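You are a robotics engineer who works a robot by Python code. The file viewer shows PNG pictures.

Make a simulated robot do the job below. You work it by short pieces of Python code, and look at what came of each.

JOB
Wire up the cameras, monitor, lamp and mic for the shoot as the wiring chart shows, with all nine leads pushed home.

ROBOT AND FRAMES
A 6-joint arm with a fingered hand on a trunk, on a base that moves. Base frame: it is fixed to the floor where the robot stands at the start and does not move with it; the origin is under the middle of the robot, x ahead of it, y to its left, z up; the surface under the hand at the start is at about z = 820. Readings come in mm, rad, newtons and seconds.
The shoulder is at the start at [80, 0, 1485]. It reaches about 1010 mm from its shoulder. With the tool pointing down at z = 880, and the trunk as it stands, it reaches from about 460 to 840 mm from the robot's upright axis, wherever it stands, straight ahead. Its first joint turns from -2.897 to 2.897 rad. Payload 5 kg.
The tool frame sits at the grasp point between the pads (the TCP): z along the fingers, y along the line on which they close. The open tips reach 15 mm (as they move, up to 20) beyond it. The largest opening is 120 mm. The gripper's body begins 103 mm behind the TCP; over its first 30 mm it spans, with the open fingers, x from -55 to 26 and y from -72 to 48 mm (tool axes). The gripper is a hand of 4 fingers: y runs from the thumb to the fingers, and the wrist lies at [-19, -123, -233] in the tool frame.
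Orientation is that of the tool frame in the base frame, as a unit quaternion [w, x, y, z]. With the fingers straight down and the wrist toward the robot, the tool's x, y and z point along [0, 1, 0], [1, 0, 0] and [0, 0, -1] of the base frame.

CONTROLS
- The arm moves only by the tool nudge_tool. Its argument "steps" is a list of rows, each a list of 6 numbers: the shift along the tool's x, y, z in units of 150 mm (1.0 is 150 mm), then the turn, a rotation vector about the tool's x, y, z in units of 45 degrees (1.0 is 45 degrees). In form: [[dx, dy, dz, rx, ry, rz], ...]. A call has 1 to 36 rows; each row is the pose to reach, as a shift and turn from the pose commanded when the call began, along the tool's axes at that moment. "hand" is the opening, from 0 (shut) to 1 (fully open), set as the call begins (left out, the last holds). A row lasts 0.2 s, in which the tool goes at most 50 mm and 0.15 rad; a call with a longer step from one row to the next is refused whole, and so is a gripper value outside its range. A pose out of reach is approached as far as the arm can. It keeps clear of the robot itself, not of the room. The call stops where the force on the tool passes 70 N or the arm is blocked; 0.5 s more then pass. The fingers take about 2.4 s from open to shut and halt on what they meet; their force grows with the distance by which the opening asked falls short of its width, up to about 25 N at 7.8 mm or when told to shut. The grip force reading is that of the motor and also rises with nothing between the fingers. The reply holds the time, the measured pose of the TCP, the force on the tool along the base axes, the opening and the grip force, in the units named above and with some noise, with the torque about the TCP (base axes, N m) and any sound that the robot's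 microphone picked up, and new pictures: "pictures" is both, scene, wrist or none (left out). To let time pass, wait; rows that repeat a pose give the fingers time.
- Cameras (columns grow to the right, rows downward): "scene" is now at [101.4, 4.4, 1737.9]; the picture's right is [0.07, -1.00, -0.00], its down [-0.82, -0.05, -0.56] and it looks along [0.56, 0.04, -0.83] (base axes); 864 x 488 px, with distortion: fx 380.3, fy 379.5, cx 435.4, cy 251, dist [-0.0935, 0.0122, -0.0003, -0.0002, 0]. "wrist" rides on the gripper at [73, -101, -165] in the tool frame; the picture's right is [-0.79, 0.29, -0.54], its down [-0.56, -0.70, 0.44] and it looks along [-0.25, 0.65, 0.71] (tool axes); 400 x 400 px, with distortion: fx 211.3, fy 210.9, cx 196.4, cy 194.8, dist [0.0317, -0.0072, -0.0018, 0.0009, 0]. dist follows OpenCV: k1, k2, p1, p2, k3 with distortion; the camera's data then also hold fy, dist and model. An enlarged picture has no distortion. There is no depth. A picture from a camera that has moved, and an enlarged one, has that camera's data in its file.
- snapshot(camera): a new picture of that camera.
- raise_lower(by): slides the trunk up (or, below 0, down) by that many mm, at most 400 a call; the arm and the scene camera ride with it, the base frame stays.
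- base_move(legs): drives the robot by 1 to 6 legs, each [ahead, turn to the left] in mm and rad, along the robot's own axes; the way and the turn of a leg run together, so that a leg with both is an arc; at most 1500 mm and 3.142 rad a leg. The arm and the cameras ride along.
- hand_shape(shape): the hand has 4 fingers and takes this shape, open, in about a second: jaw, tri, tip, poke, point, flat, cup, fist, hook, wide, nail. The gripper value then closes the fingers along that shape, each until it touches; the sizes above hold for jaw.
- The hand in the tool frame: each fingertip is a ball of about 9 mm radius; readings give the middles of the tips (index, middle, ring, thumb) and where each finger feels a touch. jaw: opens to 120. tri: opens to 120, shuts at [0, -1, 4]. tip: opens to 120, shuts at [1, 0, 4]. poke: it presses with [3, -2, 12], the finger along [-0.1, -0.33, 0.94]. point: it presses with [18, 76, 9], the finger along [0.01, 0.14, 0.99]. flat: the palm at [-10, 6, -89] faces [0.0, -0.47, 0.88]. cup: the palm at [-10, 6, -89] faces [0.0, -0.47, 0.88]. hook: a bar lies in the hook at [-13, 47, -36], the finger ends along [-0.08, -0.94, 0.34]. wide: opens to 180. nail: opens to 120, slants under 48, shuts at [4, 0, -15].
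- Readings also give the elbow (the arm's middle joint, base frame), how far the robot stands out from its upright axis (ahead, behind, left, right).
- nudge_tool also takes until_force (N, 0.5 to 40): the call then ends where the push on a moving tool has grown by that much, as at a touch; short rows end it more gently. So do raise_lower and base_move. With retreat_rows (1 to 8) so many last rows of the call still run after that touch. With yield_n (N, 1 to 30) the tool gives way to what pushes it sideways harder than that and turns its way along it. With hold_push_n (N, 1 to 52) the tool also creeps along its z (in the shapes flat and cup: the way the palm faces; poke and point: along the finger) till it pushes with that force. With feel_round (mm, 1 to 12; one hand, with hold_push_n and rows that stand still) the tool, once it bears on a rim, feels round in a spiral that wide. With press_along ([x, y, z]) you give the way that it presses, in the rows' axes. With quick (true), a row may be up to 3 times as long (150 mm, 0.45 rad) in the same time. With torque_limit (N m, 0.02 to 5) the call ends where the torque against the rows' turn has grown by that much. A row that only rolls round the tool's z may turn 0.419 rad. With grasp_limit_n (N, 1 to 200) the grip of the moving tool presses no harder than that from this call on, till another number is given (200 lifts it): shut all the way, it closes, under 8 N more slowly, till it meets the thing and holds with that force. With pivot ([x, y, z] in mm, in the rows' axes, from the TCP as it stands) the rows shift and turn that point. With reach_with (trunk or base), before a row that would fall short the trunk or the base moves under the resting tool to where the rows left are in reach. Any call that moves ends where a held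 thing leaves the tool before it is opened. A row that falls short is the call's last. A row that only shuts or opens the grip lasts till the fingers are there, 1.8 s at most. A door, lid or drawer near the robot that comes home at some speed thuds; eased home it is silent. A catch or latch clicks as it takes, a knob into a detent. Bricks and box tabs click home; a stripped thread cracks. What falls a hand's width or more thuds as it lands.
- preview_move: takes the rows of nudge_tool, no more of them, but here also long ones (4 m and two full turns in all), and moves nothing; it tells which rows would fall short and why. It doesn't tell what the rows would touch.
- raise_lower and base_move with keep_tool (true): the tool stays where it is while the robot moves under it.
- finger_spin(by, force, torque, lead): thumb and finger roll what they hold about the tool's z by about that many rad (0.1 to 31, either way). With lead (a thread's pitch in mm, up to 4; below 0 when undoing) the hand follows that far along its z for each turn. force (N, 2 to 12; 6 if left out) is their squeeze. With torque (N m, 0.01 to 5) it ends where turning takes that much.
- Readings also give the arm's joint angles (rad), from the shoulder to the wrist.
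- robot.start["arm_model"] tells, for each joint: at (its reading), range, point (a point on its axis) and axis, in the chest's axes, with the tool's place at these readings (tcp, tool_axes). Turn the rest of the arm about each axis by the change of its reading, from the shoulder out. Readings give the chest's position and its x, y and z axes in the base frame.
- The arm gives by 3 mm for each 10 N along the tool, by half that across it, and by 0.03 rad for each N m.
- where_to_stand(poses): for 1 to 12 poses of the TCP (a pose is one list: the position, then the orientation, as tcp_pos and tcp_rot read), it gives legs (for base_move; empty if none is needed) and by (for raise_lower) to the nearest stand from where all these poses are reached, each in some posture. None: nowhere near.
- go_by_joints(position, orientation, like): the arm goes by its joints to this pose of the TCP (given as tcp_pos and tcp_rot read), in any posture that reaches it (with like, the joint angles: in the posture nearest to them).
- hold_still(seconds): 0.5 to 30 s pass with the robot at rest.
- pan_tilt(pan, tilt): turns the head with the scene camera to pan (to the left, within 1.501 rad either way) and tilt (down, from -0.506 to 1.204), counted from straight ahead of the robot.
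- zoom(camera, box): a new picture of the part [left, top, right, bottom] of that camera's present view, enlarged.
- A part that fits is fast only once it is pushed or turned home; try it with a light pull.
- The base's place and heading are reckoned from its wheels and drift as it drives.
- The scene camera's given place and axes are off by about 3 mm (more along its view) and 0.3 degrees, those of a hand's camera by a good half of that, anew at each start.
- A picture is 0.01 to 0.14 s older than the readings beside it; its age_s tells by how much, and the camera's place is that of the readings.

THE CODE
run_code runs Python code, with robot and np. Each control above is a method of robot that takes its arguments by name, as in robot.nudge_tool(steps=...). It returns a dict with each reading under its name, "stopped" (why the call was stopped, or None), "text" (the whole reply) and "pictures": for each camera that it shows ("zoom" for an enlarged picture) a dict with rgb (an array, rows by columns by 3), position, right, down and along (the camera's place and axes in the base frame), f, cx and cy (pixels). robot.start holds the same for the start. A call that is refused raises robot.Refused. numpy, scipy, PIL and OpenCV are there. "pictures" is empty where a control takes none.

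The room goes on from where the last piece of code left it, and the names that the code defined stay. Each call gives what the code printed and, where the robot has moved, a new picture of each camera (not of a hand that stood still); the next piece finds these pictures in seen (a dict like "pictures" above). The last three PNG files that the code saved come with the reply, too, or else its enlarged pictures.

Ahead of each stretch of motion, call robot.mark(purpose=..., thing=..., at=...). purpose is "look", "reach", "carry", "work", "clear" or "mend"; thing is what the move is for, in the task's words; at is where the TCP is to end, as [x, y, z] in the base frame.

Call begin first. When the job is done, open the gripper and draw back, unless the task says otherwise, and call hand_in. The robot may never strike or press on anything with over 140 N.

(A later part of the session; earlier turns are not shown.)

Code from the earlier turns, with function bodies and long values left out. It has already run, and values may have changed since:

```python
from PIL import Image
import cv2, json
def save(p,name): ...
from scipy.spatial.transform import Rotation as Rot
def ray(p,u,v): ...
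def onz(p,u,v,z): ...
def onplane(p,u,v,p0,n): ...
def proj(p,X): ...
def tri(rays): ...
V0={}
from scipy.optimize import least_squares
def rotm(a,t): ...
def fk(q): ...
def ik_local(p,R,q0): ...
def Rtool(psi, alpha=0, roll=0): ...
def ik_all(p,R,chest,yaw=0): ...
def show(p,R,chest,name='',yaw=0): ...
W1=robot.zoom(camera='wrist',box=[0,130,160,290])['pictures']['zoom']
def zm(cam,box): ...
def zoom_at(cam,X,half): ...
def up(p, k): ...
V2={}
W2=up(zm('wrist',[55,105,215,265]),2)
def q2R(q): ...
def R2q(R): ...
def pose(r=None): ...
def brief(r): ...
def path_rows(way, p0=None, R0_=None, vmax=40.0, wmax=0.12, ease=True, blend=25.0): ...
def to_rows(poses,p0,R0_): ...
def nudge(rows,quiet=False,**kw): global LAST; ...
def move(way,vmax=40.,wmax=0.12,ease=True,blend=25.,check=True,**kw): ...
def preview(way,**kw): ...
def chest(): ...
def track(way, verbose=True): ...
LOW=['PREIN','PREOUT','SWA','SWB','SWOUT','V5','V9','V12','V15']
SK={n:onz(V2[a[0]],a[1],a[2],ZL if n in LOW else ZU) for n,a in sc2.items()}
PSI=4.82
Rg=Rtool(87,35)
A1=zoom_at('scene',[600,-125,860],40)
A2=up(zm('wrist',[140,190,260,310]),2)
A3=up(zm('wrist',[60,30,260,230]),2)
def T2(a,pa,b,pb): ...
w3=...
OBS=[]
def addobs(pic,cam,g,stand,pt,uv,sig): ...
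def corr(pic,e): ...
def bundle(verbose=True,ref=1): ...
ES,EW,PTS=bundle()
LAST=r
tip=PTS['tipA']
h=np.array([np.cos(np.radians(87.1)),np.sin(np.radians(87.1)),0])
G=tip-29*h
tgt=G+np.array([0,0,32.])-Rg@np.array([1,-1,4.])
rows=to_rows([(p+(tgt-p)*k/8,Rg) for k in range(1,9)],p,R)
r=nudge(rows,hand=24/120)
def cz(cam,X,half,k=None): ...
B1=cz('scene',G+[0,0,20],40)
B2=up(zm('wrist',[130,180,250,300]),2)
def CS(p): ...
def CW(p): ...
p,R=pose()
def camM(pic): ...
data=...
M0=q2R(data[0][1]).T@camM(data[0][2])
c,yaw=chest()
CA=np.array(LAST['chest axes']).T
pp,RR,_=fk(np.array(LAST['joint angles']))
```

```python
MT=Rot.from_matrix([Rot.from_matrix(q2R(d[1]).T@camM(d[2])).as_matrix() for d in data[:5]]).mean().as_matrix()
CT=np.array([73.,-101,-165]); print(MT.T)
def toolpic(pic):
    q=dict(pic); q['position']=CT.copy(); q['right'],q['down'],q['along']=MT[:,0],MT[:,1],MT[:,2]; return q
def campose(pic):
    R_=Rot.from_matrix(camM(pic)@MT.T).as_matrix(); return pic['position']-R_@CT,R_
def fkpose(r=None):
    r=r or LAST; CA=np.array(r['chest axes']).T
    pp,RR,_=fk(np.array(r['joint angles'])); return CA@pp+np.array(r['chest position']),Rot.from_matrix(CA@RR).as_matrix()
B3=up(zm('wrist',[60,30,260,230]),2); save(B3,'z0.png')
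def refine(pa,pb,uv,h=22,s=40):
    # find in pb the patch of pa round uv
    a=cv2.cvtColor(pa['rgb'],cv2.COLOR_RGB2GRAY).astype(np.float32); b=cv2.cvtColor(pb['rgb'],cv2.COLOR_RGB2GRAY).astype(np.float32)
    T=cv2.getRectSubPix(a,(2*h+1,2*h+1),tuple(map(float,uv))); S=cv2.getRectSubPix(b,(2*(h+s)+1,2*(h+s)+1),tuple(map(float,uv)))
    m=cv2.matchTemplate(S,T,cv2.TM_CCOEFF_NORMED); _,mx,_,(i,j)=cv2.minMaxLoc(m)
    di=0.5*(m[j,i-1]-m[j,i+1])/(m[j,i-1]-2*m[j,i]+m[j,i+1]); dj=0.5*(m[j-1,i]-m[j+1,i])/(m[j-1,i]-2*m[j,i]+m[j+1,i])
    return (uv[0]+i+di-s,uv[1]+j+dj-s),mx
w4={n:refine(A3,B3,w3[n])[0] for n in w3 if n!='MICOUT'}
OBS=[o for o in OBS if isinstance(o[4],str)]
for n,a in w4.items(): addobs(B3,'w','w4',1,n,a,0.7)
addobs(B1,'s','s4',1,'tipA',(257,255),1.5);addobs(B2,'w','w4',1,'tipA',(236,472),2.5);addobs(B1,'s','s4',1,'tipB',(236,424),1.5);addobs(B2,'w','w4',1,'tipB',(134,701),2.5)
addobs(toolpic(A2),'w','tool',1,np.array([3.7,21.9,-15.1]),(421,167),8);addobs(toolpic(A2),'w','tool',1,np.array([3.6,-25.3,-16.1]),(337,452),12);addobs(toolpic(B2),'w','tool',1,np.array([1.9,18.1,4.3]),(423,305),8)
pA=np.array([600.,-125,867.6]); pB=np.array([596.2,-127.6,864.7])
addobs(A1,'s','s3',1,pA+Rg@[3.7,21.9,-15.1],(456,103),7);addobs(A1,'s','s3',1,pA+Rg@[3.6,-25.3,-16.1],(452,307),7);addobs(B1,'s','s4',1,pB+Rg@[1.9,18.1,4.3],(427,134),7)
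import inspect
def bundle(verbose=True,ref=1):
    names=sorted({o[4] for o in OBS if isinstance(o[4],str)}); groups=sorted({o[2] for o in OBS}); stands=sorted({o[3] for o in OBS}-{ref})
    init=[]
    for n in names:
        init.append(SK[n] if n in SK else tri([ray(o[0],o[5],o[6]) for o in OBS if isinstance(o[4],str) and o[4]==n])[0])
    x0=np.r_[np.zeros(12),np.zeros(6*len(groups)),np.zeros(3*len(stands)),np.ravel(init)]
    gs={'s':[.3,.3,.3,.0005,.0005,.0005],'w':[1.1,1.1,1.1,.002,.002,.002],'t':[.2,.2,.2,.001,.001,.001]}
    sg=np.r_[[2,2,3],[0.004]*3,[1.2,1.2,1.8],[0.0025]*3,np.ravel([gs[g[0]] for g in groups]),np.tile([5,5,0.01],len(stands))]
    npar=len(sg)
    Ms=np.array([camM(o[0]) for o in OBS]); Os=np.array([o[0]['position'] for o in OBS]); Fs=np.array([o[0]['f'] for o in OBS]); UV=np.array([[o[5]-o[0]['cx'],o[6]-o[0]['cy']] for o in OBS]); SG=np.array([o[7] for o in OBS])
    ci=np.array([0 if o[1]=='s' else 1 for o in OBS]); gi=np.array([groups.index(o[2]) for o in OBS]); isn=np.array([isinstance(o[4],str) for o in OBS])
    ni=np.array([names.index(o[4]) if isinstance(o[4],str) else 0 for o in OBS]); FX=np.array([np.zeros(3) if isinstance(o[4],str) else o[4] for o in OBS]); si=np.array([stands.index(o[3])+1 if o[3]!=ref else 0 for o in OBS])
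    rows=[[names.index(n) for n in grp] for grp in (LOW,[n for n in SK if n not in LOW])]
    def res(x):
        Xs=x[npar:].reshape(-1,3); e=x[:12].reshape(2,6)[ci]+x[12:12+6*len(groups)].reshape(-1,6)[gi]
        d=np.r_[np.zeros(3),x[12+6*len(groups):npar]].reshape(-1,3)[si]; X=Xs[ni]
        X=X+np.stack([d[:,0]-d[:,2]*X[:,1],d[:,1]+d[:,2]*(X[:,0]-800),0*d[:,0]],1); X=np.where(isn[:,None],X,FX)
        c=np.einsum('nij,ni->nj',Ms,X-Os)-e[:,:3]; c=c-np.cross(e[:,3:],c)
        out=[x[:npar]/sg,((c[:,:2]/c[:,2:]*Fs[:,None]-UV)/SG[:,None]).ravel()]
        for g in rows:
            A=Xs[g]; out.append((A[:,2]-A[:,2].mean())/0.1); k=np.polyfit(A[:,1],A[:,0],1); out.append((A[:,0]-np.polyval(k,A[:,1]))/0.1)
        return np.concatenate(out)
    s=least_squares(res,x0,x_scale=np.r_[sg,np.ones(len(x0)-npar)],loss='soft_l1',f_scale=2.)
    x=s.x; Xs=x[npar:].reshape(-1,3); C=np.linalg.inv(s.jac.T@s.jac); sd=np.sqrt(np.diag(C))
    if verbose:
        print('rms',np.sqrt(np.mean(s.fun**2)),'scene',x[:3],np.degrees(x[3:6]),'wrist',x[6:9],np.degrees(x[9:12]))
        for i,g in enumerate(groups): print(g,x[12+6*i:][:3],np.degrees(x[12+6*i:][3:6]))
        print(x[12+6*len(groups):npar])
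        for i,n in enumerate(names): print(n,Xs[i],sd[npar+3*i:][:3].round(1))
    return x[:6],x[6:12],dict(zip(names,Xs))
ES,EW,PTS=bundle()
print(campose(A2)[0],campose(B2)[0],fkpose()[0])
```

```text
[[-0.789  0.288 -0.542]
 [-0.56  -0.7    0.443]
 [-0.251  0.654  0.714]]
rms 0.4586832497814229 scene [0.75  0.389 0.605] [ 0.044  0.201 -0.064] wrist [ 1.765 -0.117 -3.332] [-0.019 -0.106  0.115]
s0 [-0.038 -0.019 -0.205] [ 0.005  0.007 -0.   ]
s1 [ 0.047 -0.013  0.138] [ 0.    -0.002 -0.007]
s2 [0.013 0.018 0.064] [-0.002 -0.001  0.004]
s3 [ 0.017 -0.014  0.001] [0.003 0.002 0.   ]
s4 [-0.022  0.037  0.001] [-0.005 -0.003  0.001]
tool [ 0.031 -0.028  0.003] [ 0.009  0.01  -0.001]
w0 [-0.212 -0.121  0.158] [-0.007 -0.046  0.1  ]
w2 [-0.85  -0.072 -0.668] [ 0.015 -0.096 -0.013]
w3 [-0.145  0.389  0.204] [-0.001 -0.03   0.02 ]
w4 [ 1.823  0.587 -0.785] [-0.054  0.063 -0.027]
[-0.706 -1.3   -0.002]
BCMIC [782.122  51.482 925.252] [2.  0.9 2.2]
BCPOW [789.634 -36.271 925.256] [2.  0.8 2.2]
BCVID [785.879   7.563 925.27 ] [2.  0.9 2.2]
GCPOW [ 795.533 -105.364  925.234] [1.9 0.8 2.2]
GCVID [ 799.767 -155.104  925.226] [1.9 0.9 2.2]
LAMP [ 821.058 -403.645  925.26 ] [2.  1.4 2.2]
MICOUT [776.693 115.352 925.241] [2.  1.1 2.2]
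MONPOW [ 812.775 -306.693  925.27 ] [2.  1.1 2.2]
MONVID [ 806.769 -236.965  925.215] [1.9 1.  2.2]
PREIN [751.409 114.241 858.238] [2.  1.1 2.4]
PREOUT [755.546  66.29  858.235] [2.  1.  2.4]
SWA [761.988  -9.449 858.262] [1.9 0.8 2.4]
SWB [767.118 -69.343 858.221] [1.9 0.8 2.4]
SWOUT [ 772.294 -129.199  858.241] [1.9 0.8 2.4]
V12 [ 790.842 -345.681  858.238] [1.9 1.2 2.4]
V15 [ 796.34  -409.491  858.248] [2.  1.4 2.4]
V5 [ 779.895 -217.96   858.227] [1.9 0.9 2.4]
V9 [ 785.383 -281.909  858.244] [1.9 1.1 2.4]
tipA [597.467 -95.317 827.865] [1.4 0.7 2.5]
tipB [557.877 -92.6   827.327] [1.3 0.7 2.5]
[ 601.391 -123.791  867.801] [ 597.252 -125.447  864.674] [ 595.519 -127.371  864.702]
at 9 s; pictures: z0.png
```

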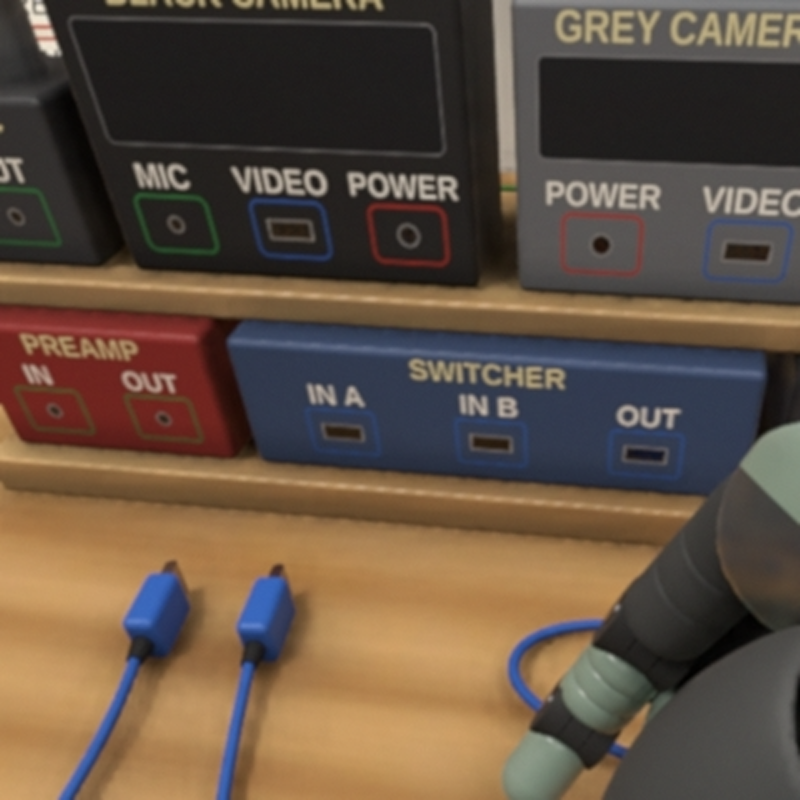

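```python
CMD=[np.array([596.,-127.5,864.7]),Rg.copy()]
def pose(r=None):
    if r is not None: return np.array(r['tcp_pos'],float),q2R(r['tcp_rot'])
    return CMD[0].copy(),CMD[1].copy()
def meas(r=None):
    r=r or LAST
    p1,R1=pose(r); p2,R2=fkpose(r)
    return (p1+p2)/2,R1
def nudge(rows,quiet=False,**kw):
    global LAST
    r=robot.nudge_tool(steps=rows,**kw); LAST=r
    last=np.array(rows[-1]); p0,R0_=pose()
    if r['stopped'] is None and not any(k in kw for k in ('hold_push_n','yield_n')):
        CMD[0]=p0+R0_@last[:3]*150; CMD[1]=R0_@Rot.from_rotvec(last[3:]*np.pi/4).as_matrix()
    else:
        CMD[0],CMD[1]=meas(r)
    if not quiet:
        brief(r); print('   cmd',CMD[0],'fk',fkpose(r)[0],'dR',np.degrees(Rot.from_matrix(q2R(r['tcp_rot'])@CMD[1].T).as_rotvec()))
    return r
def line(tgt,n,R=None,**kw):
    p0,R0_=pose(); R=R0_ if R is None else R
    rv=Rot.from_matrix(R@R0_.T).as_rotvec()
    return nudge(to_rows([(p0+(np.array(tgt)-p0)*k/n,Rot.from_rotvec(rv*k/n).as_matrix()@R0_) for k in range(1,n+1)],p0,R0_),**kw)
PIN=np.array([1.1,-1.0,3.8])
G=PTS['tipA']-29*h
tg=G-Rg@PIN; print(tg)
p0,R0_=pose()
zs=[850,842,839,837,835.5,834,832.5,831,829.5,828]
rows=to_rows([(np.r_[tg[:2],z],Rg) for z in zs],p0,R0_)
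r=nudge(rows,until_force=2.5)
```

```text
[ 596.837 -127.409  830.347]
t 11.8 p [ 597.5 -129.1  836.1] F [0.0, 0.6, 0.2] T [-0.02, 0.03, -0.02] w 26.0 ff 0.1 stop stopped in row 7: the force on the tool changed by as much as was asked; the commanded pose now lies on the row's line, as far along as the tool got
   tips [2.1, 20.0, 4.8] [0.2, -21.7, 2.6] q [0.88, 0.038, 0.0, 1.744, 0.838, -1.576, -0.433]
   > touch: [-, -, -, [-7.6, -23.6, 14.0]]
   > joints allow a turn about the tool's z of: [1.571, -1.047]
   > stopped in row 7: the force on the tool changed by as much as was asked; the commanded pose now lies on the row's line, as far along as the tool got
   cmd [ 597.303 -128.223  835.835] fk [ 597.105 -127.347  835.571] dR [0. 0. 0.]
at 12 s; pictures: scene, wrist
```

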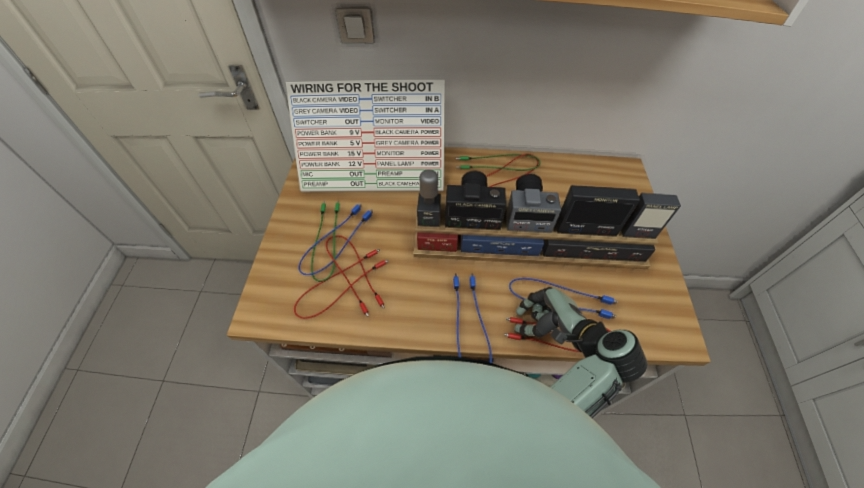

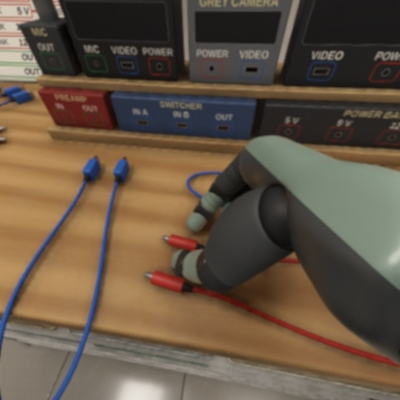

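```python
CMD[1]=Rg.copy()
def relook(tag='z',half=34,X=None):
    global S_,W_
    p,R=pose()
    X=p+R@np.array([8,0,10.]) if X is None else X
    S_=CS(zoom_at('scene',X,half)); W_=CW(up(zm('wrist',[140,190,230,280]),2))
    save(S_,'z0.png');save(W_,'z1.png')
r=nudge([[0,0,0,0,0,0]],hand=0,grasp_limit_n=12)
robot.mark(purpose='carry',thing='red lead, first plug',at=[800,-405,925])
r=line(CMD[0]+[0,0,25],4)
relook()
```

```text
t 13.5 p [ 598.1 -129.1  836.4] F [-0.4, -0.6, 2.9] T [0.01, 0.0, -0.03] w 2.3 ff 5.0 stop None
   tips [1.5, 9.7, 5.1] [0.9, -11.1, 3.6] q [0.88, 0.038, 0.0, 1.745, 0.838, -1.576, -0.431]
   > mean force: [-0.36, -0.01, 1.34]
   > touch: [[0.5, 4.4, 8.0], -, -, [-2.0, -5.2, 8.3]]
   > joints allow a turn about the tool's z of: [1.571, -1.047]
   cmd [ 597.303 -128.223  835.835] fk [ 597.152 -127.398  836.063] dR [ 0.002  0.125 -0.36 ]
t 14.6 p [ 598.1 -130.   846.6] F [0.6, 0.3, 0.1] T [0.02, 0.01, 0.0] w 0.6 ff 10.9 stop stopped in row 4: the held thing left the tool; the commanded pose is now the measured one
   tips [2.7, 5.2, 3.7] [-0.2, -6.6, 3.2] q [0.881, 0.042, 0.0, 1.773, 0.838, -1.599, -0.41]
   > joints allow a turn about the tool's z of: [1.396, -1.047]
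   > stopped in row 4: the held thing left the tool; the commanded pose is now the measured one
   cmd [ 597.615 -128.997  846.67 ] fk [ 597.131 -127.995  846.74 ] dR [0. 0. 0.]
at 15 s; pictures: scene, wrist, z0.png, z1.png
```

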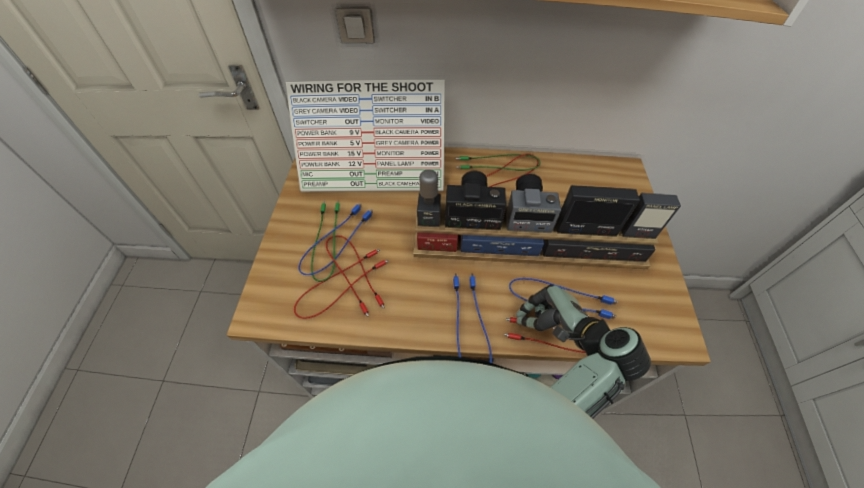

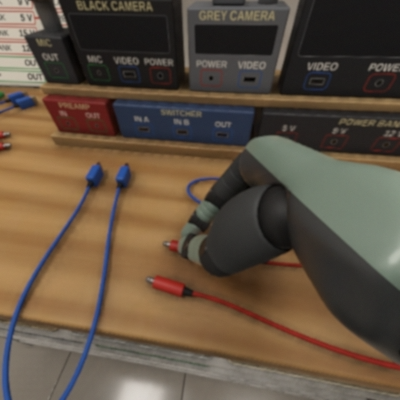

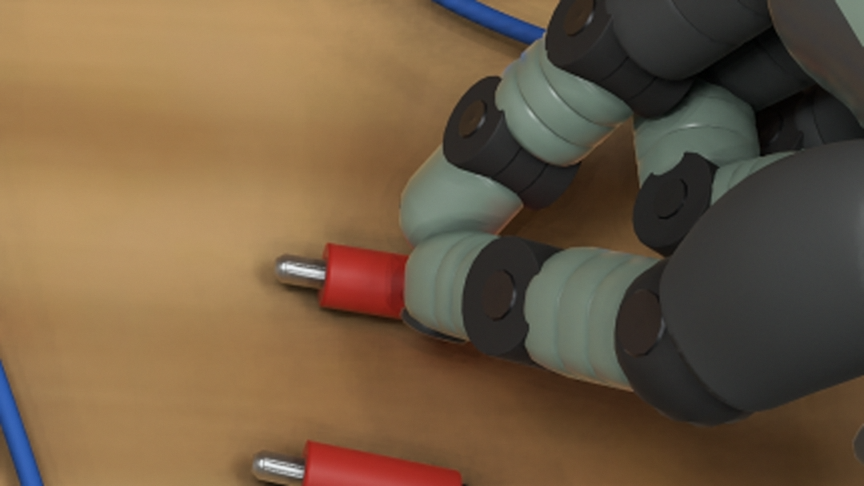

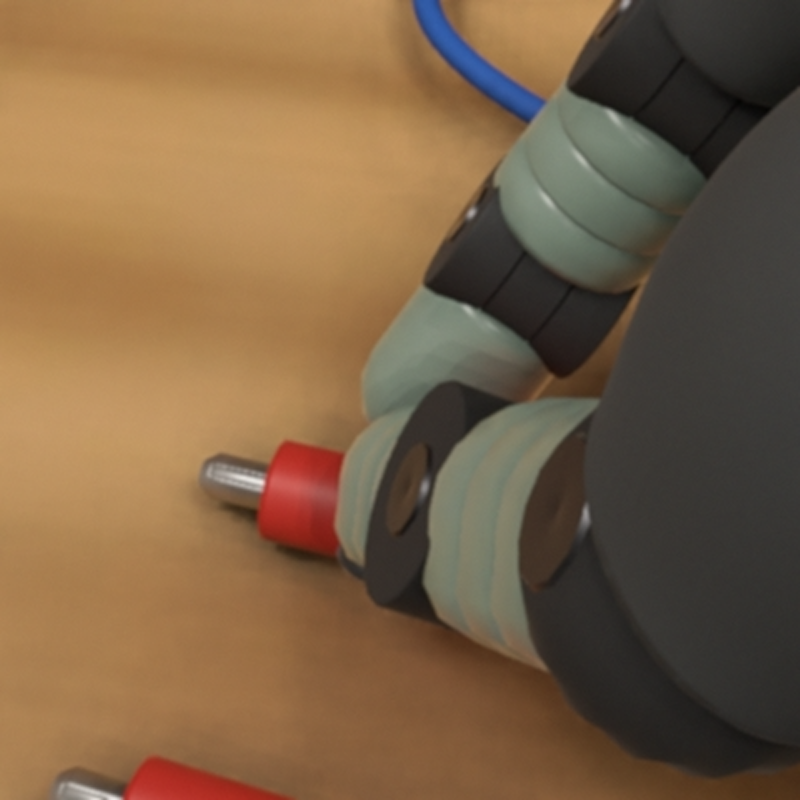

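```python
addobs_tab=820.0
# table height by touch: plug axis at 826 -> shift the fit along the scene rays
OBS_Z=826.0
U=CS(zm('scene',[410,160,560,245])); U2=CS(zm('scene',[545,165,695,250]))
save(U,'z0.png');save(U2,'z1.png')
H=CS(zoom_at('scene',CMD[0]+CMD[1]@np.array([30,-50,-100]),75)); save(H,'z2.png')
print(proj(H,CMD[0]+CMD[1]@CT),H['f'])
```

```text
[474.007 286.419] 2095.5
at 15 s; pictures: z0.png, z1.png, z2.png
```

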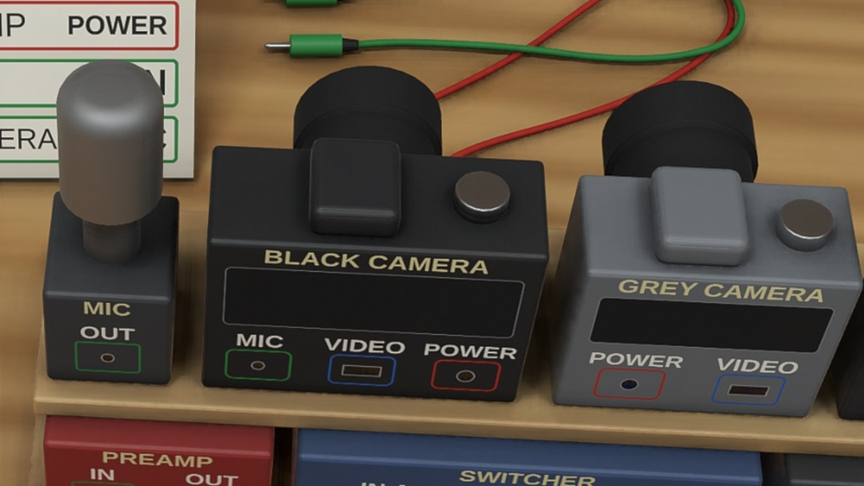

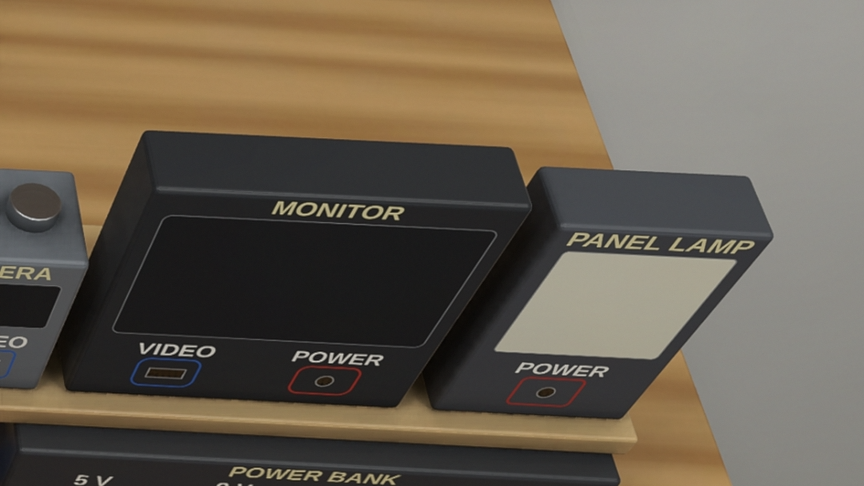

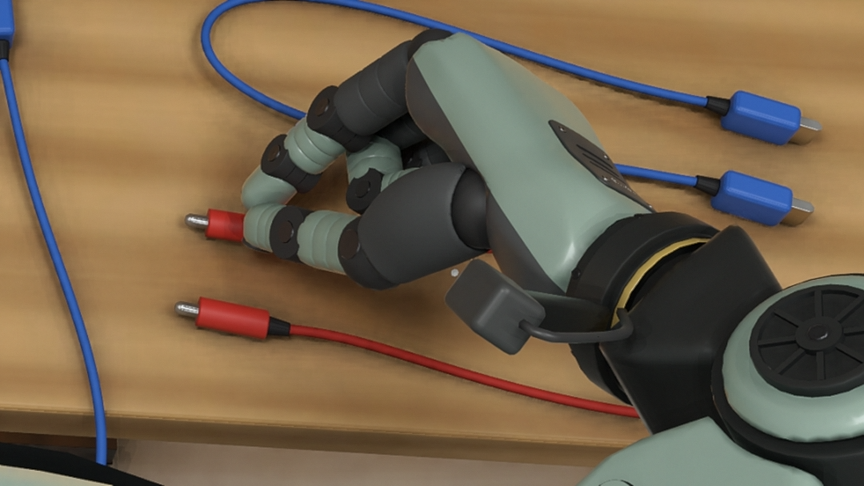

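```python
# add the table touch as a constraint: both red pins lie at z=826
_b=inspect.getsource if False else None
def zfix(name,z):
    # a pseudo camera that looks along +x and fixes only the height
    pic=dict(position=np.array([PTS[name][0]-1e5,PTS[name][1],z]),right=np.array([0,-1e-3,0.]),down=np.array([0,0,-1.]),along=np.array([1.,0,0]),f=1e5,cx=0,cy=0)
    return pic
# simple: slide the fitted points along the scene rays
def slide(X,dz,o=np.array([212.,17.5,1640.4])):
    d=X-o; return X+d*dz/d[2]
dz=826-(PTS['tipA'][2]+PTS['tipB'][2])/2; print(dz)
SK={n:slide(PTS[n],dz) for n in SK}
NV=np.array([np.cos(np.radians(PSI)),np.sin(np.radians(PSI)),0]); LV=np.array([-NV[1],NV[0],0])
A=np.array([SK[n] for n in LOW]); k=np.polyfit(A[:,1],A[:,0],1); print(np.degrees(np.arctan(-k[0])))
O=SK['SWA'].copy()
def panel(X): return np.array([(X-O)@NV,(X-O)@LV,X[2]])
for n in SK: print(n,SK[n],panel(SK[n]))
UP0=SK['BCVID']
for nm,pic,uv in [('mic base TL',U,(45,292)),('mic base TR',U,(174,298)),('BC TL',U,(209,243)),('BC TR',U,(548,258)),('BC BL',U,(203,386)),('GC TL',U,(584,274)),('GC TR',U,(860,285)),('MON TL',U2,(153,193)),('MON TR',U2,(531,208)),('LAMP TL',U2,(562,227)),('LAMP TR',U2,(773,236))]:
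    print(nm,panel(onplane(pic,*uv,UP0,NV)))
for nm,pic,uv,z in [('BC back',U,(214,147),993),('MON back',U2,(146,131),1030),('shelf edge',U,(36,401),907),('base edge',CS(V2['L']),(16,416),840),('pre top',CS(V2['L']),(44,280),886)]:
    print(nm,panel(onz(pic,*uv,z)))
print('pre top/bottom',panel(onplane(CS(V2['L']),60,282,O,NV)),panel(onplane(CS(V2['L']),60,387,O,NV)))
print('base foot',panel(onz(CS(V2['L']),20,446,820)))
print('mic head',panel(onplane(U,110,95,UP0+NV*24,NV)),'hump',panel(onplane(U,355,205,UP0+NV*5,NV)))
```

```text
-1.596327395813205
4.90238049535891
MICOUT [777.953 115.571 923.645] [ 25.3   123.385 923.645]
BCMIC [783.395  51.558 923.655] [ 25.343  59.141 923.655]
BCVID [787.16    7.541 923.673] [ 25.397  14.963 923.673]
BCPOW [790.923 -36.391 923.66 ] [ 25.455 -29.129 923.66 ]
PREIN [752.51  114.439 856.642] [ -0.148 124.395 856.642]
PREOUT [756.655  66.39  856.639] [ -0.056  76.167 856.639]
SWA [763.11   -9.504 856.666] [  0.      0.    856.666]
SWB [768.25  -69.521 856.625] [  0.079 -60.237 856.625]
GCPOW [ 796.835 -105.638  923.637] [ 25.528 -98.628 923.637]
GCVID [ 801.079 -155.49   923.629] [  25.568 -148.66   923.629]
MONVID [ 808.097 -237.533  923.619] [  25.667 -231.003  923.619]
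MONPOW [ 814.117 -307.417  923.674] [  25.793 -301.145  923.674]
LAMP [ 822.418 -404.585  923.663] [  25.901 -398.668  923.663]
SWOUT [ 773.437 -129.499  856.644] [   0.208 -120.438  856.644]
V5 [ 781.054 -218.441  856.631] [   0.324 -209.706  856.631]
V9 [ 786.553 -282.52   856.648] [   0.419 -274.021  856.648]
V12 [ 792.024 -346.422  856.641] [   0.501 -338.156  856.641]
V15 [ 797.533 -410.363  856.652] [   0.618 -402.334  856.652]
mic base TL [ 25.397 148.912 964.932]
mic base TR [ 25.397  95.623 965.293]
BC TL [ 25.397  82.142 999.986]
BC TR [  25.397  -52.007 1001.141]
BC BL [ 25.397  82.252 907.695]
GC TL [ 25.397 -67.609 992.746]
GC TR [  25.397 -176.117  994.444]
MON TL [  25.397 -190.463 1038.953]
MON TR [  25.397 -338.731 1040.953]
LAMP TL [  25.397 -355.518 1030.936]
LAMP TR [  25.397 -438.146 1031.733]
BC back [ 84.872  82.685 993.   ]
MON back [  68.9   -196.447 1030.   ]
shelf edge [ 12.987 153.794 907.   ]
base edge [-10.846 158.942 840.   ]
pre top [  5.66  150.468 886.   ]
pre top/bottom [ -0.    145.13  893.137] [ -0.    146.829 840.589]
base foot [ -8.17 158.86 820.  ]
mic head [  49.397  122.788 1054.694] hump [  30.397   25.883 1020.669]
at 15 s; pictures: none, as the robot has not moved
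```

```python
def tray(pic,uv,p,R):
    o,d=ray(pic,*uv); return R.T@(o-p),R.T@d
pS,RS=np.array([519,-372.6,1185.7]),q2R([0,.707,.707,-.001])
pH,RH=pose()
for nm,a,b in [('housing',(338,255),(497,307)),('dot',(292,247),(455,272)),('thumb cone',(318,255),(412,222)),('thumb MCP axle',(281,321),(351,243)),('wrist axle',(680,108),(818,333))]:
    print(nm,tri([tray(CS(V0['hand']),a,pS,RS),tray(H,b,pH,RH)]))
pA=np.array([600.,-125,867.6])
for nm,a,b in [('index ball',(456,103),(421,167)),('thumb ball',(452,307),(337,452)),('thumb IP',(445,403),(243,615)),('index DIP',(451,8),(440,25)),('thumb MCP',(597,384),(450,603))]:
    X,e=tri([tray(CS(A1),a,pA,Rg),ray(CW(toolpic(A2)),*b)]); print('nail',nm,X,np.round(e,1))
crop=Image.fromarray(H['rgb'][200:420,400:680]).resize((840,660),Image.BICUBIC); crop.save('z0.png')
crop=Image.fromarray(V0['hand']['rgb'][170:350,250:530]).resize((840,540),Image.BICUBIC); crop.save('z1.png')
```

```text
housing (array([  73.584, -109.964, -174.863]), [np.float64(0.4640275262539876), np.float64(0.46402752625390487)])
dot (array([  79.042,  -97.849, -163.063]), [np.float64(0.5329606332049373), np.float64(0.532960633204969)])
thumb cone (array([ -5.922, -19.828, -66.161]), [np.float64(0.7516308678557239), np.float64(0.7516308678556833)])
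thumb MCP axle (array([-11.769, -20.59 , -26.201]), [np.float64(5.748349700804253), np.float64(5.748349700804306)])
wrist axle (array([  11.928, -106.083, -242.608]), [np.float64(3.1076156829639863), np.float64(3.107615682963969)])
nail index ball [  2.62   24.701 -10.977] [0.6 0.6]
nail thumb ball [  2.225 -23.747 -14.135] [0.7 0.7]
nail thumb IP [ 10.65  -50.471 -22.901] [0.6 0.6]
nail index DIP [ 11.018  43.085 -17.288] [0.9 0.9]
nail thumb MCP [  8.198 -54.08  -60.174] [0.5 0.5]
at 15 s; pictures: z0.png, z1.png
```

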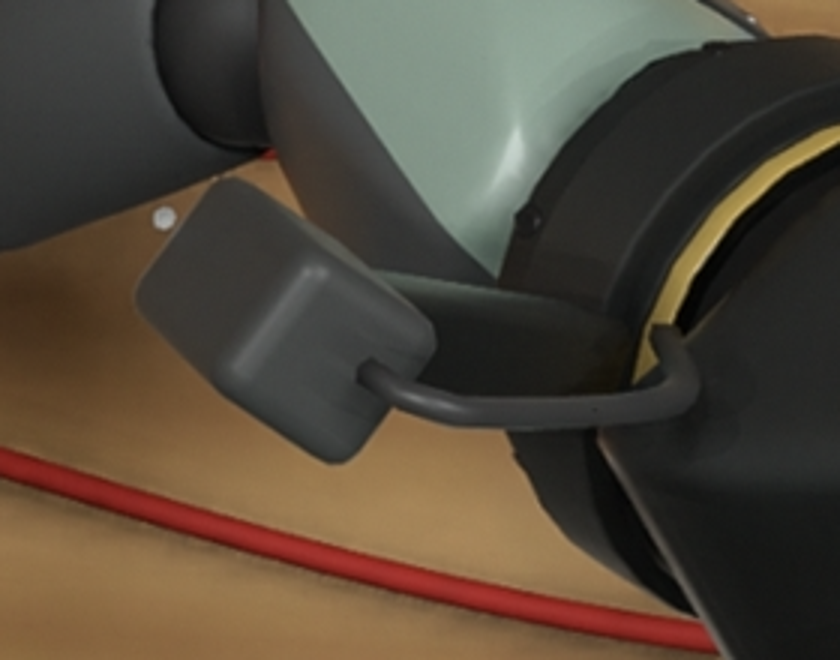

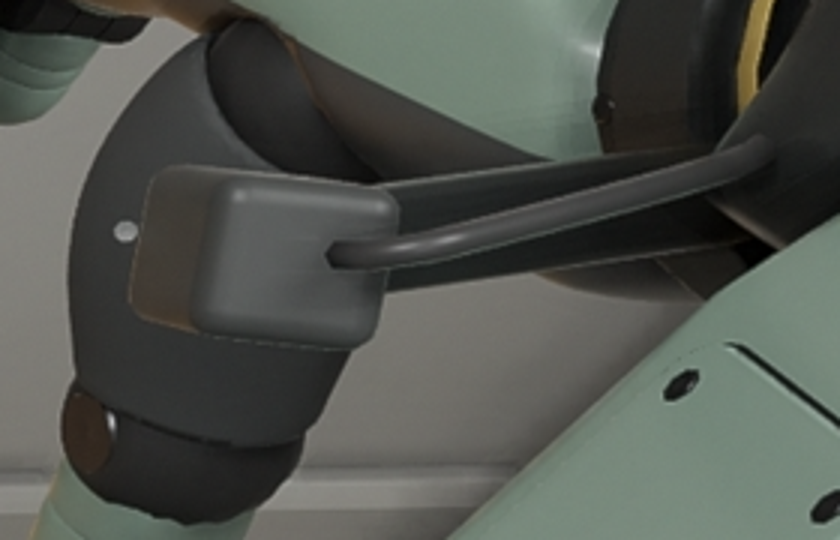

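```python
robot.mark(purpose='mend',thing='red lead, first plug',at=[597,-124,850])
tipA=onz(S_,277,269,826); tipA2=onz(CS(V2['red']),328,110,826); rel=onz(CS(V2['red']),563,153,826)
print(tipA,tipA2,rel)
h=(tipA2-rel)/np.linalg.norm(tipA2-rel); psiA=np.degrees(np.arctan2(h[1],h[0])); print(psiA,np.linalg.norm(tipA2-rel))
Rg=Rtool(psiA,0)
NP=np.array([3.6,-1.0,-15.5])   # middle between the nail-shape tips, tool frame
G=tipA-30*h
tg=G-Rg@NP; tg[2]=858
track([(tg,Rg)])
r=move([(tg,Rg)])
r=robot.hand_shape(shape='nail'); LAST=r
r=nudge([[0,0,0,0,0,0]],hand=24/120)
relook(X=G+[0,0,20],half=45)
```

```text
[597.776 -95.528 826.   ] [598.283 -95.407 826.   ] [ 595.971 -141.914  826.   ]
87.15511817970979 46.56491805912992
rows 7 min [ 0.58 -0.1   1.82  0.27 -1.59 -0.42] max [ 0.86  0.03  2.12  0.79 -1.43 -0.41] err 0.0 end [  0.58  -0.1    2.12   0.27  -1.43  -0.41   0.   190.08  12.74 978.46]
t 16.5 p [ 596.9 -130.   858.5] F [0.0, -0.6, -0.4] T [0.01, 0.01, 0.0] w 0.0 ff 11.8 stop None
   tips [3.4, 5.5, 4.2] [-0.1, -6.3, 3.0] q [0.581, -0.099, 0.0, 2.119, 0.265, -1.429, -0.408]
   > joints allow a turn about the tool's z of: [1.745, -1.222]
   cmd [ 597.107 -129.136  858.   ] fk [ 596.207 -127.976  857.926] dR [-0.162  0.004  0.09 ]
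t 19.9 p [ 596.9 -129.9  858.4] F [-0.6, -0.1, 0.2] T [0.0, 0.0, 0.0] w 24.4 ff 0.0 stop None
   tips [4.0, 20.4, -15.2] [2.9, -22.0, -17.4] q [0.581, -0.099, 0.0, 2.117, 0.267, -1.429, -0.408]
   > mean force: [-0.15, 0.07, -0.03]
   > joints allow a turn about the tool's z of: [1.745, -1.222]
   cmd [ 597.107 -129.136  858.   ] fk [ 596.037 -127.384  857.25 ] dR [-0.079  0.083  0.09 ]
at 20 s; pictures: scene, wrist, z0.png, z1.png
```

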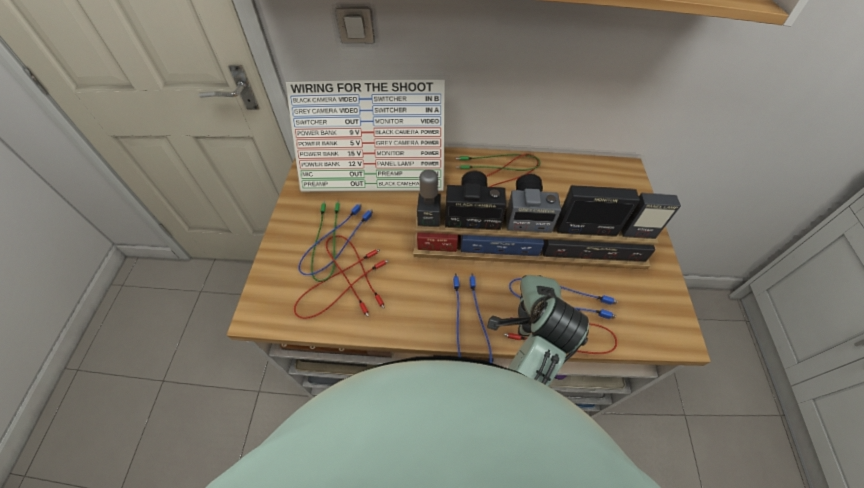

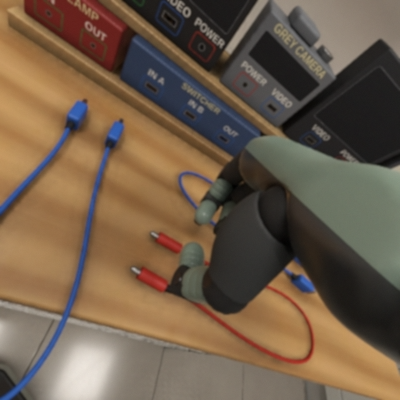

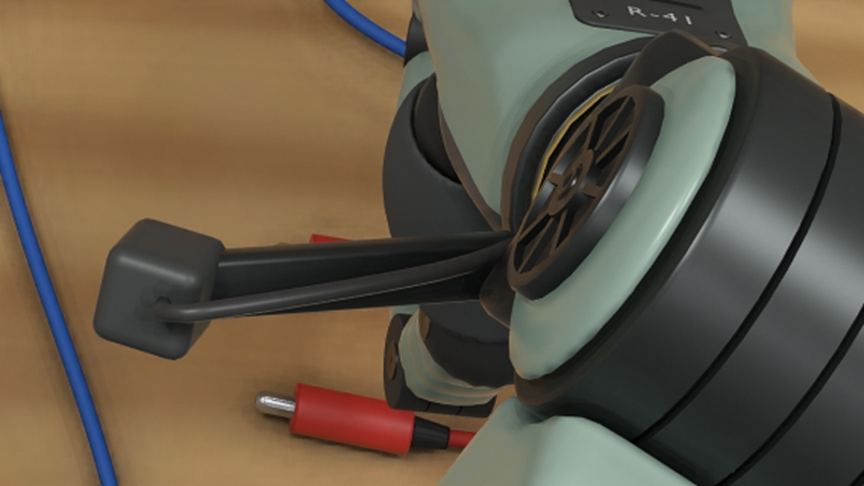

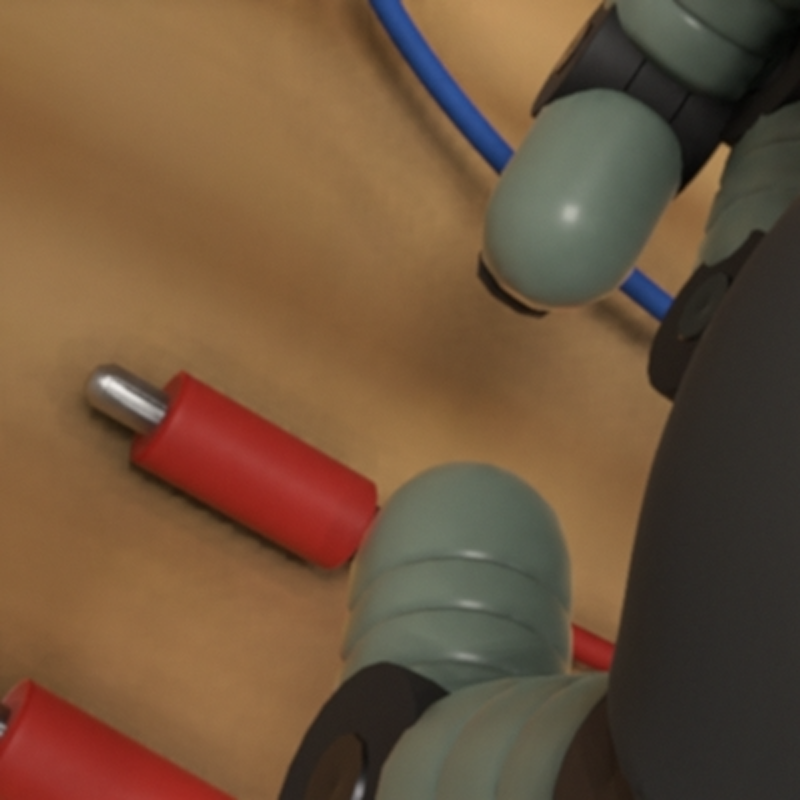

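```python
def wz(box=[140,190,230,280],k=2):
    raw=up(zm('wrist',box),k); return raw
def wtool(raw): return CW(toolpic(raw))
def wworld(raw,p=None,R=None):
    if p is None: p,R=pose()
    q=wtool(raw); q['position']=p+R@q['position']
    for k in ('right','down','along'): q[k]=R@q[k]
    return q
raw=wz(); Wt=wtool(raw)
print(onz(Wt,87,382,32),onz(Wt,158,416,32), proj(Wt,np.array(LAST['fingertips'][0])),proj(Wt,np.array(LAST['fingertips'][3])))
full=robot.snapshot(camera='wrist')['pictures']['wrist']
Ww=wworld(full)
for z in (50,150,300): print('base corner?',onz(Ww,20,392,z),onz(Ww,3,370,z))
print('edge',onz(Ww,0,303,820),onz(Ww,330,395,820))
save(up(zm('wrist',[0,320,80,400]),2),'z0.png')
```

```text
[33.9   -1.147 32.   ] [24.493 -0.155 32.   ] [565.284 226.041] [468.197 565.846]
base corner? [ 355.938 -117.103   50.   ] [389.739 -44.358  50.   ]
base corner? [ 370.513 -110.397  150.   ] [400.852 -45.102 150.   ]
base corner? [ 392.376 -100.337  300.   ] [417.522 -46.218 300.   ]
edge [505.011 -24.711 820.   ] [ 528.862 -379.158  820.   ]
at 20 s; pictures: z0.png
```

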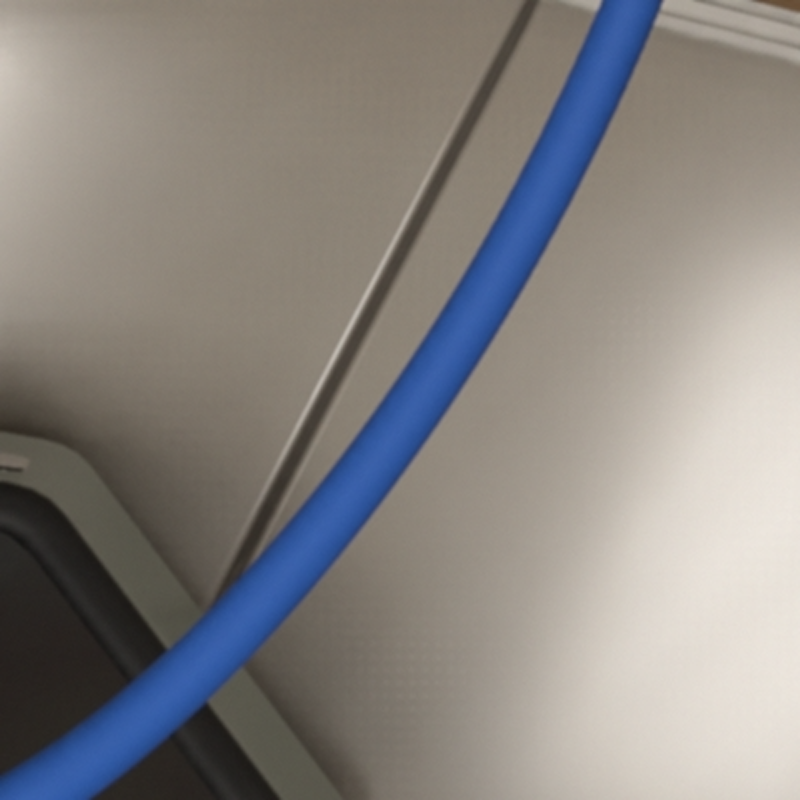

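```python
robot.mark(purpose='reach',thing='red lead, first plug',at=[619,-130,816])
p0,R0_=pose(); yv=R0_[:,1]
pts=[(0,843),(0,829),(0,823.5),(4,823.2),(11,823),(18,823),(23,822.5),(22,821)]
r=nudge(to_rows([(np.r_[(p0+yv*a)[:2],z],Rg) for a,z in pts],p0,R0_))
raw=wz([130,180,240,290]); Wt=wtool(raw); save(raw,'z0.png')
```

```text
t 22.0 p [ 619.6 -129.6  823.2] F [0.5, -0.3, 5.4] T [0.01, 0.09, 0.0] w 25.0 ff 0.2 stop None
   tips [3.6, 22.4, -15.3] [3.2, -20.0, -17.8] q [0.552, -0.072, 0.0, 1.984, 0.253, -1.318, -0.408]
   > touch: [-, -, -, [-2.0, -13.1, -7.6]]
   > joints allow a turn about the tool's z of: [1.92, -1.396]
   cmd [ 619.08  -130.228  821.   ] fk [ 618.25  -130.493  822.812] dR [-0.083 -0.079  0.09 ]
at 22 s; pictures: scene, wrist, z0.png
```

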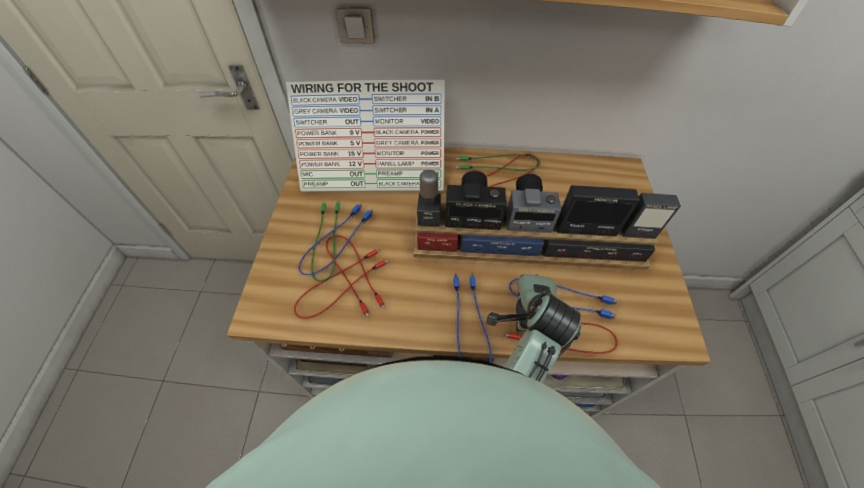

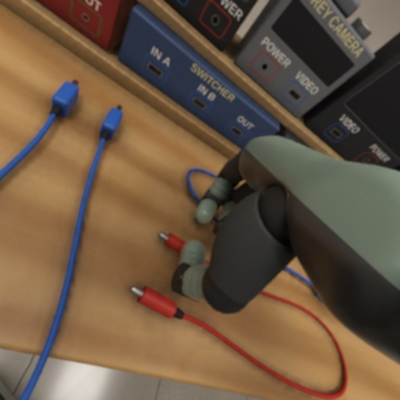

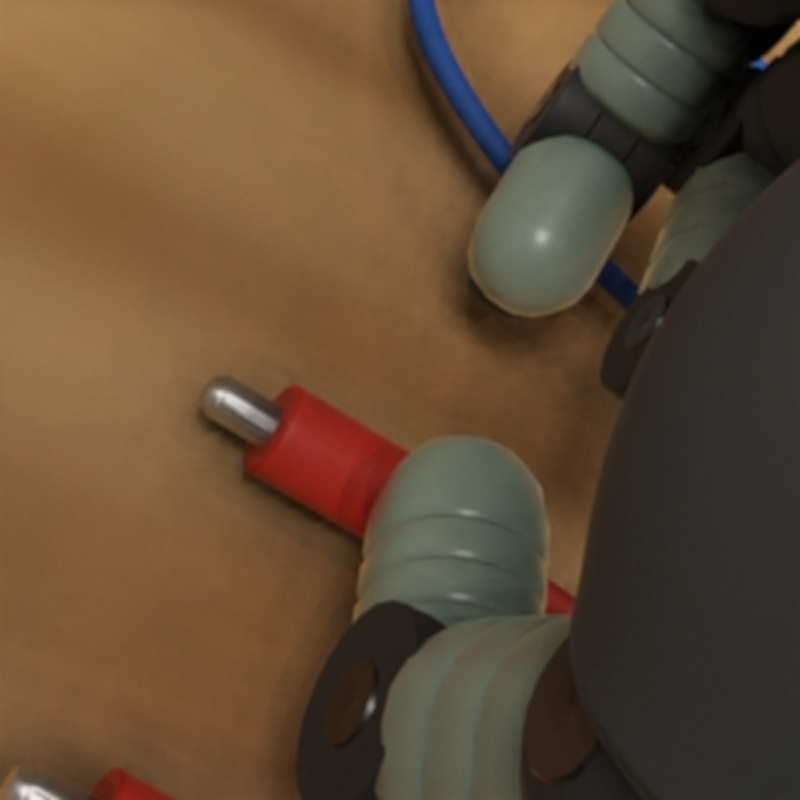

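```python
a=onz(Wt,203,394,-3);b=onz(Wt,273,428,-3); print(a,b)
p0,R0_=pose()
sh=R0_@np.array([0,-8.5,0])
pts=[(0.4,823),(1,821.5),(1,819),(1,817),(1,815.5),(1,814),(1,812.5),(1,811)]
r=nudge(to_rows([(np.r_[(p0+sh*a)[:2],z],Rg) for a,z in pts[:2]],p0,R0_))
p0,R0_=pose()
r=nudge(to_rows([(np.r_[p0[:2],z],Rg) for a,z in pts[2:]],p0,R0_),until_force=3)
CMD[1]=Rg.copy()
raw=wz([130,180,240,290]); Wt=wtool(raw); save(raw,'z0.png')
```

```text
[ 33.805 -15.799  -3.   ] [ 24.084 -14.791  -3.   ]
t 23.0 p [ 611. -130.  821.] F [1.1, 0.3, 0.3] T [0.01, -0.03, 0.04] w 25.6 ff 0.0 stop None
   tips [3.6, 22.4, -15.3] [2.8, -23.8, -15.0] q [0.564, -0.096, 0.0, 2.004, 0.262, -1.318, -0.421]
   > joints allow a turn about the tool's z of: [1.92, -1.396]
   cmd [ 610.591 -129.806  821.5  ] fk [ 609.435 -130.644  819.835] dR [-0.083 -0.079  0.09 ]
t 24.1 p [ 609.6 -130.4  819.2] F [-0.1, 0.2, 0.0] T [-0.01, 0.07, -0.01] w 26.1 ff 0.0 stop stopped in row 3: the force on the tool changed by as much as was asked; the commanded pose now lies on the row's line, as far along as the tool got
   tips [3.6, 22.4, -15.3] [2.5, -22.2, -15.8] q [0.564, -0.096, 0.0, 1.997, 0.262, -1.312, -0.422]
   > touch: [-, -, -, [0.4, -50.5, -12.1]]
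   > joints allow a turn about the tool's z of: [1.92, -1.396]
   > stopped in row 3: the force on the tool changed by as much as was asked; the commanded pose now lies on the row's line, as far along as the tool got
   cmd [ 609.525 -130.591  818.405] fk [ 609.451 -130.781  817.61 ] dR [0. 0. 0.]
at 24 s; pictures: scene, wrist, z0.png
```

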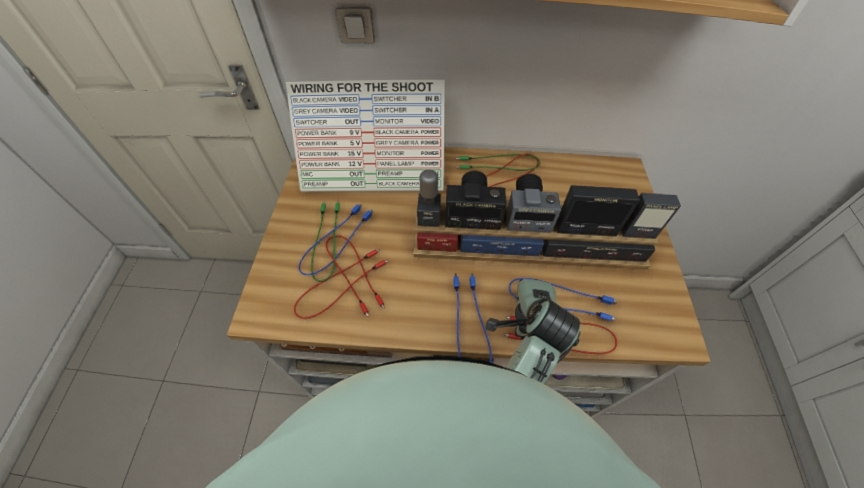

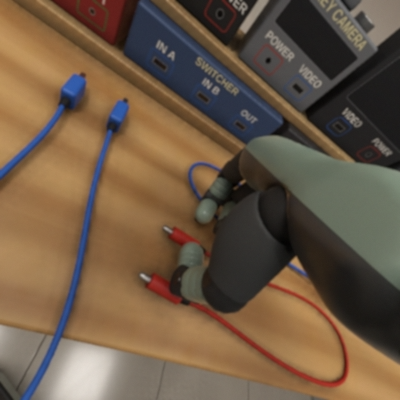

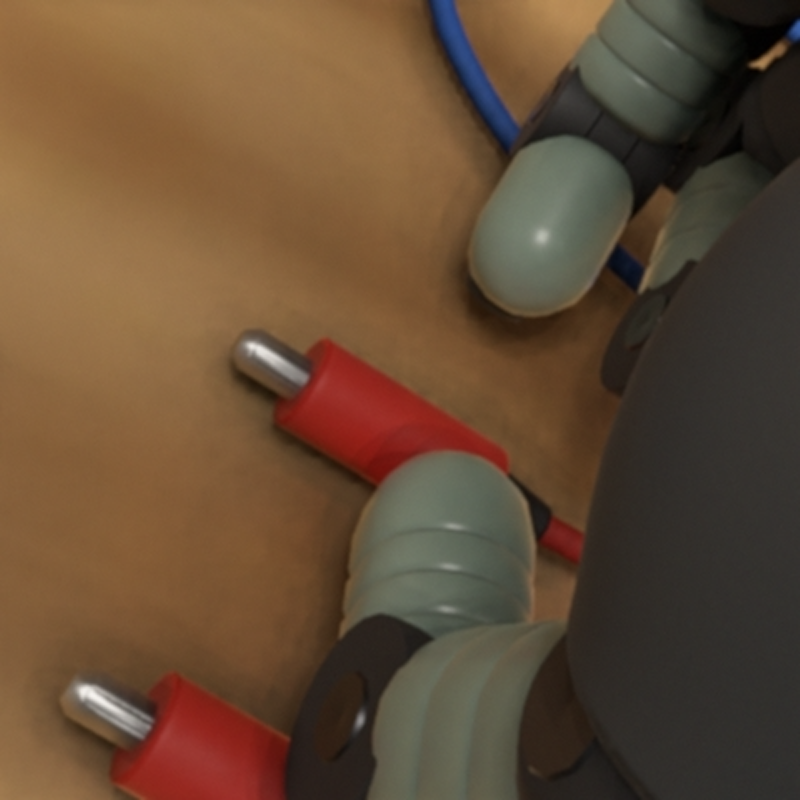

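```python
a=onz(Wt,235,347,-7.6);b=onz(Wt,303,381,-7.6); print(a,b, onz(Wt,63,692,-7.6))
p0,R0_=pose(); yv=R0_[:,1]
pts=[(3,818.8),(8,818.6),(13,818),(17,817),(17,815.5),(17,814),(17,812.5),(17,811)]
r=nudge(to_rows([(np.r_[(p0+yv*a)[:2],z],Rg) for a,z in pts],p0,R0_),until_force=3)
CMD[1]=Rg.copy()
raw=wz([130,180,240,290]); Wt=wtool(raw); save(raw,'z0.png')
save(zoom_at('scene',[650,-320,825],50),'z1.png')
```

```text
[ 33.923 -10.752  -7.6  ] [24.414 -9.762 -7.6  ] [ 34.171 -54.534  -7.6  ]
t 27.8 p [ 627.4 -131.6  817. ] F [-1.1, 0.2, 2.9] T [0.02, -0.06, 0.02] w 24.3 ff 0.0 stop stopped in row 8: the force on the tool changed by as much as was asked; the commanded pose now lies on the row's line, as far along as the tool got
   tips [4.1, 21.4, -15.0] [2.5, -22.2, -15.8] q [0.545, -0.059, 0.0, 1.951, 0.253, -1.295, -0.408]
   > joints allow a turn about the tool's z of: [1.92, -1.571]
   > stopped in row 8: the force on the tool changed by as much as was asked; the commanded pose now lies on the row's line, as far along as the tool got
   cmd [ 626.893 -131.017  816.443] fk [ 626.387 -130.434  815.886] dR [0. 0. 0.]
at 28 s; pictures: scene, wrist, z0.png, z1.png
```

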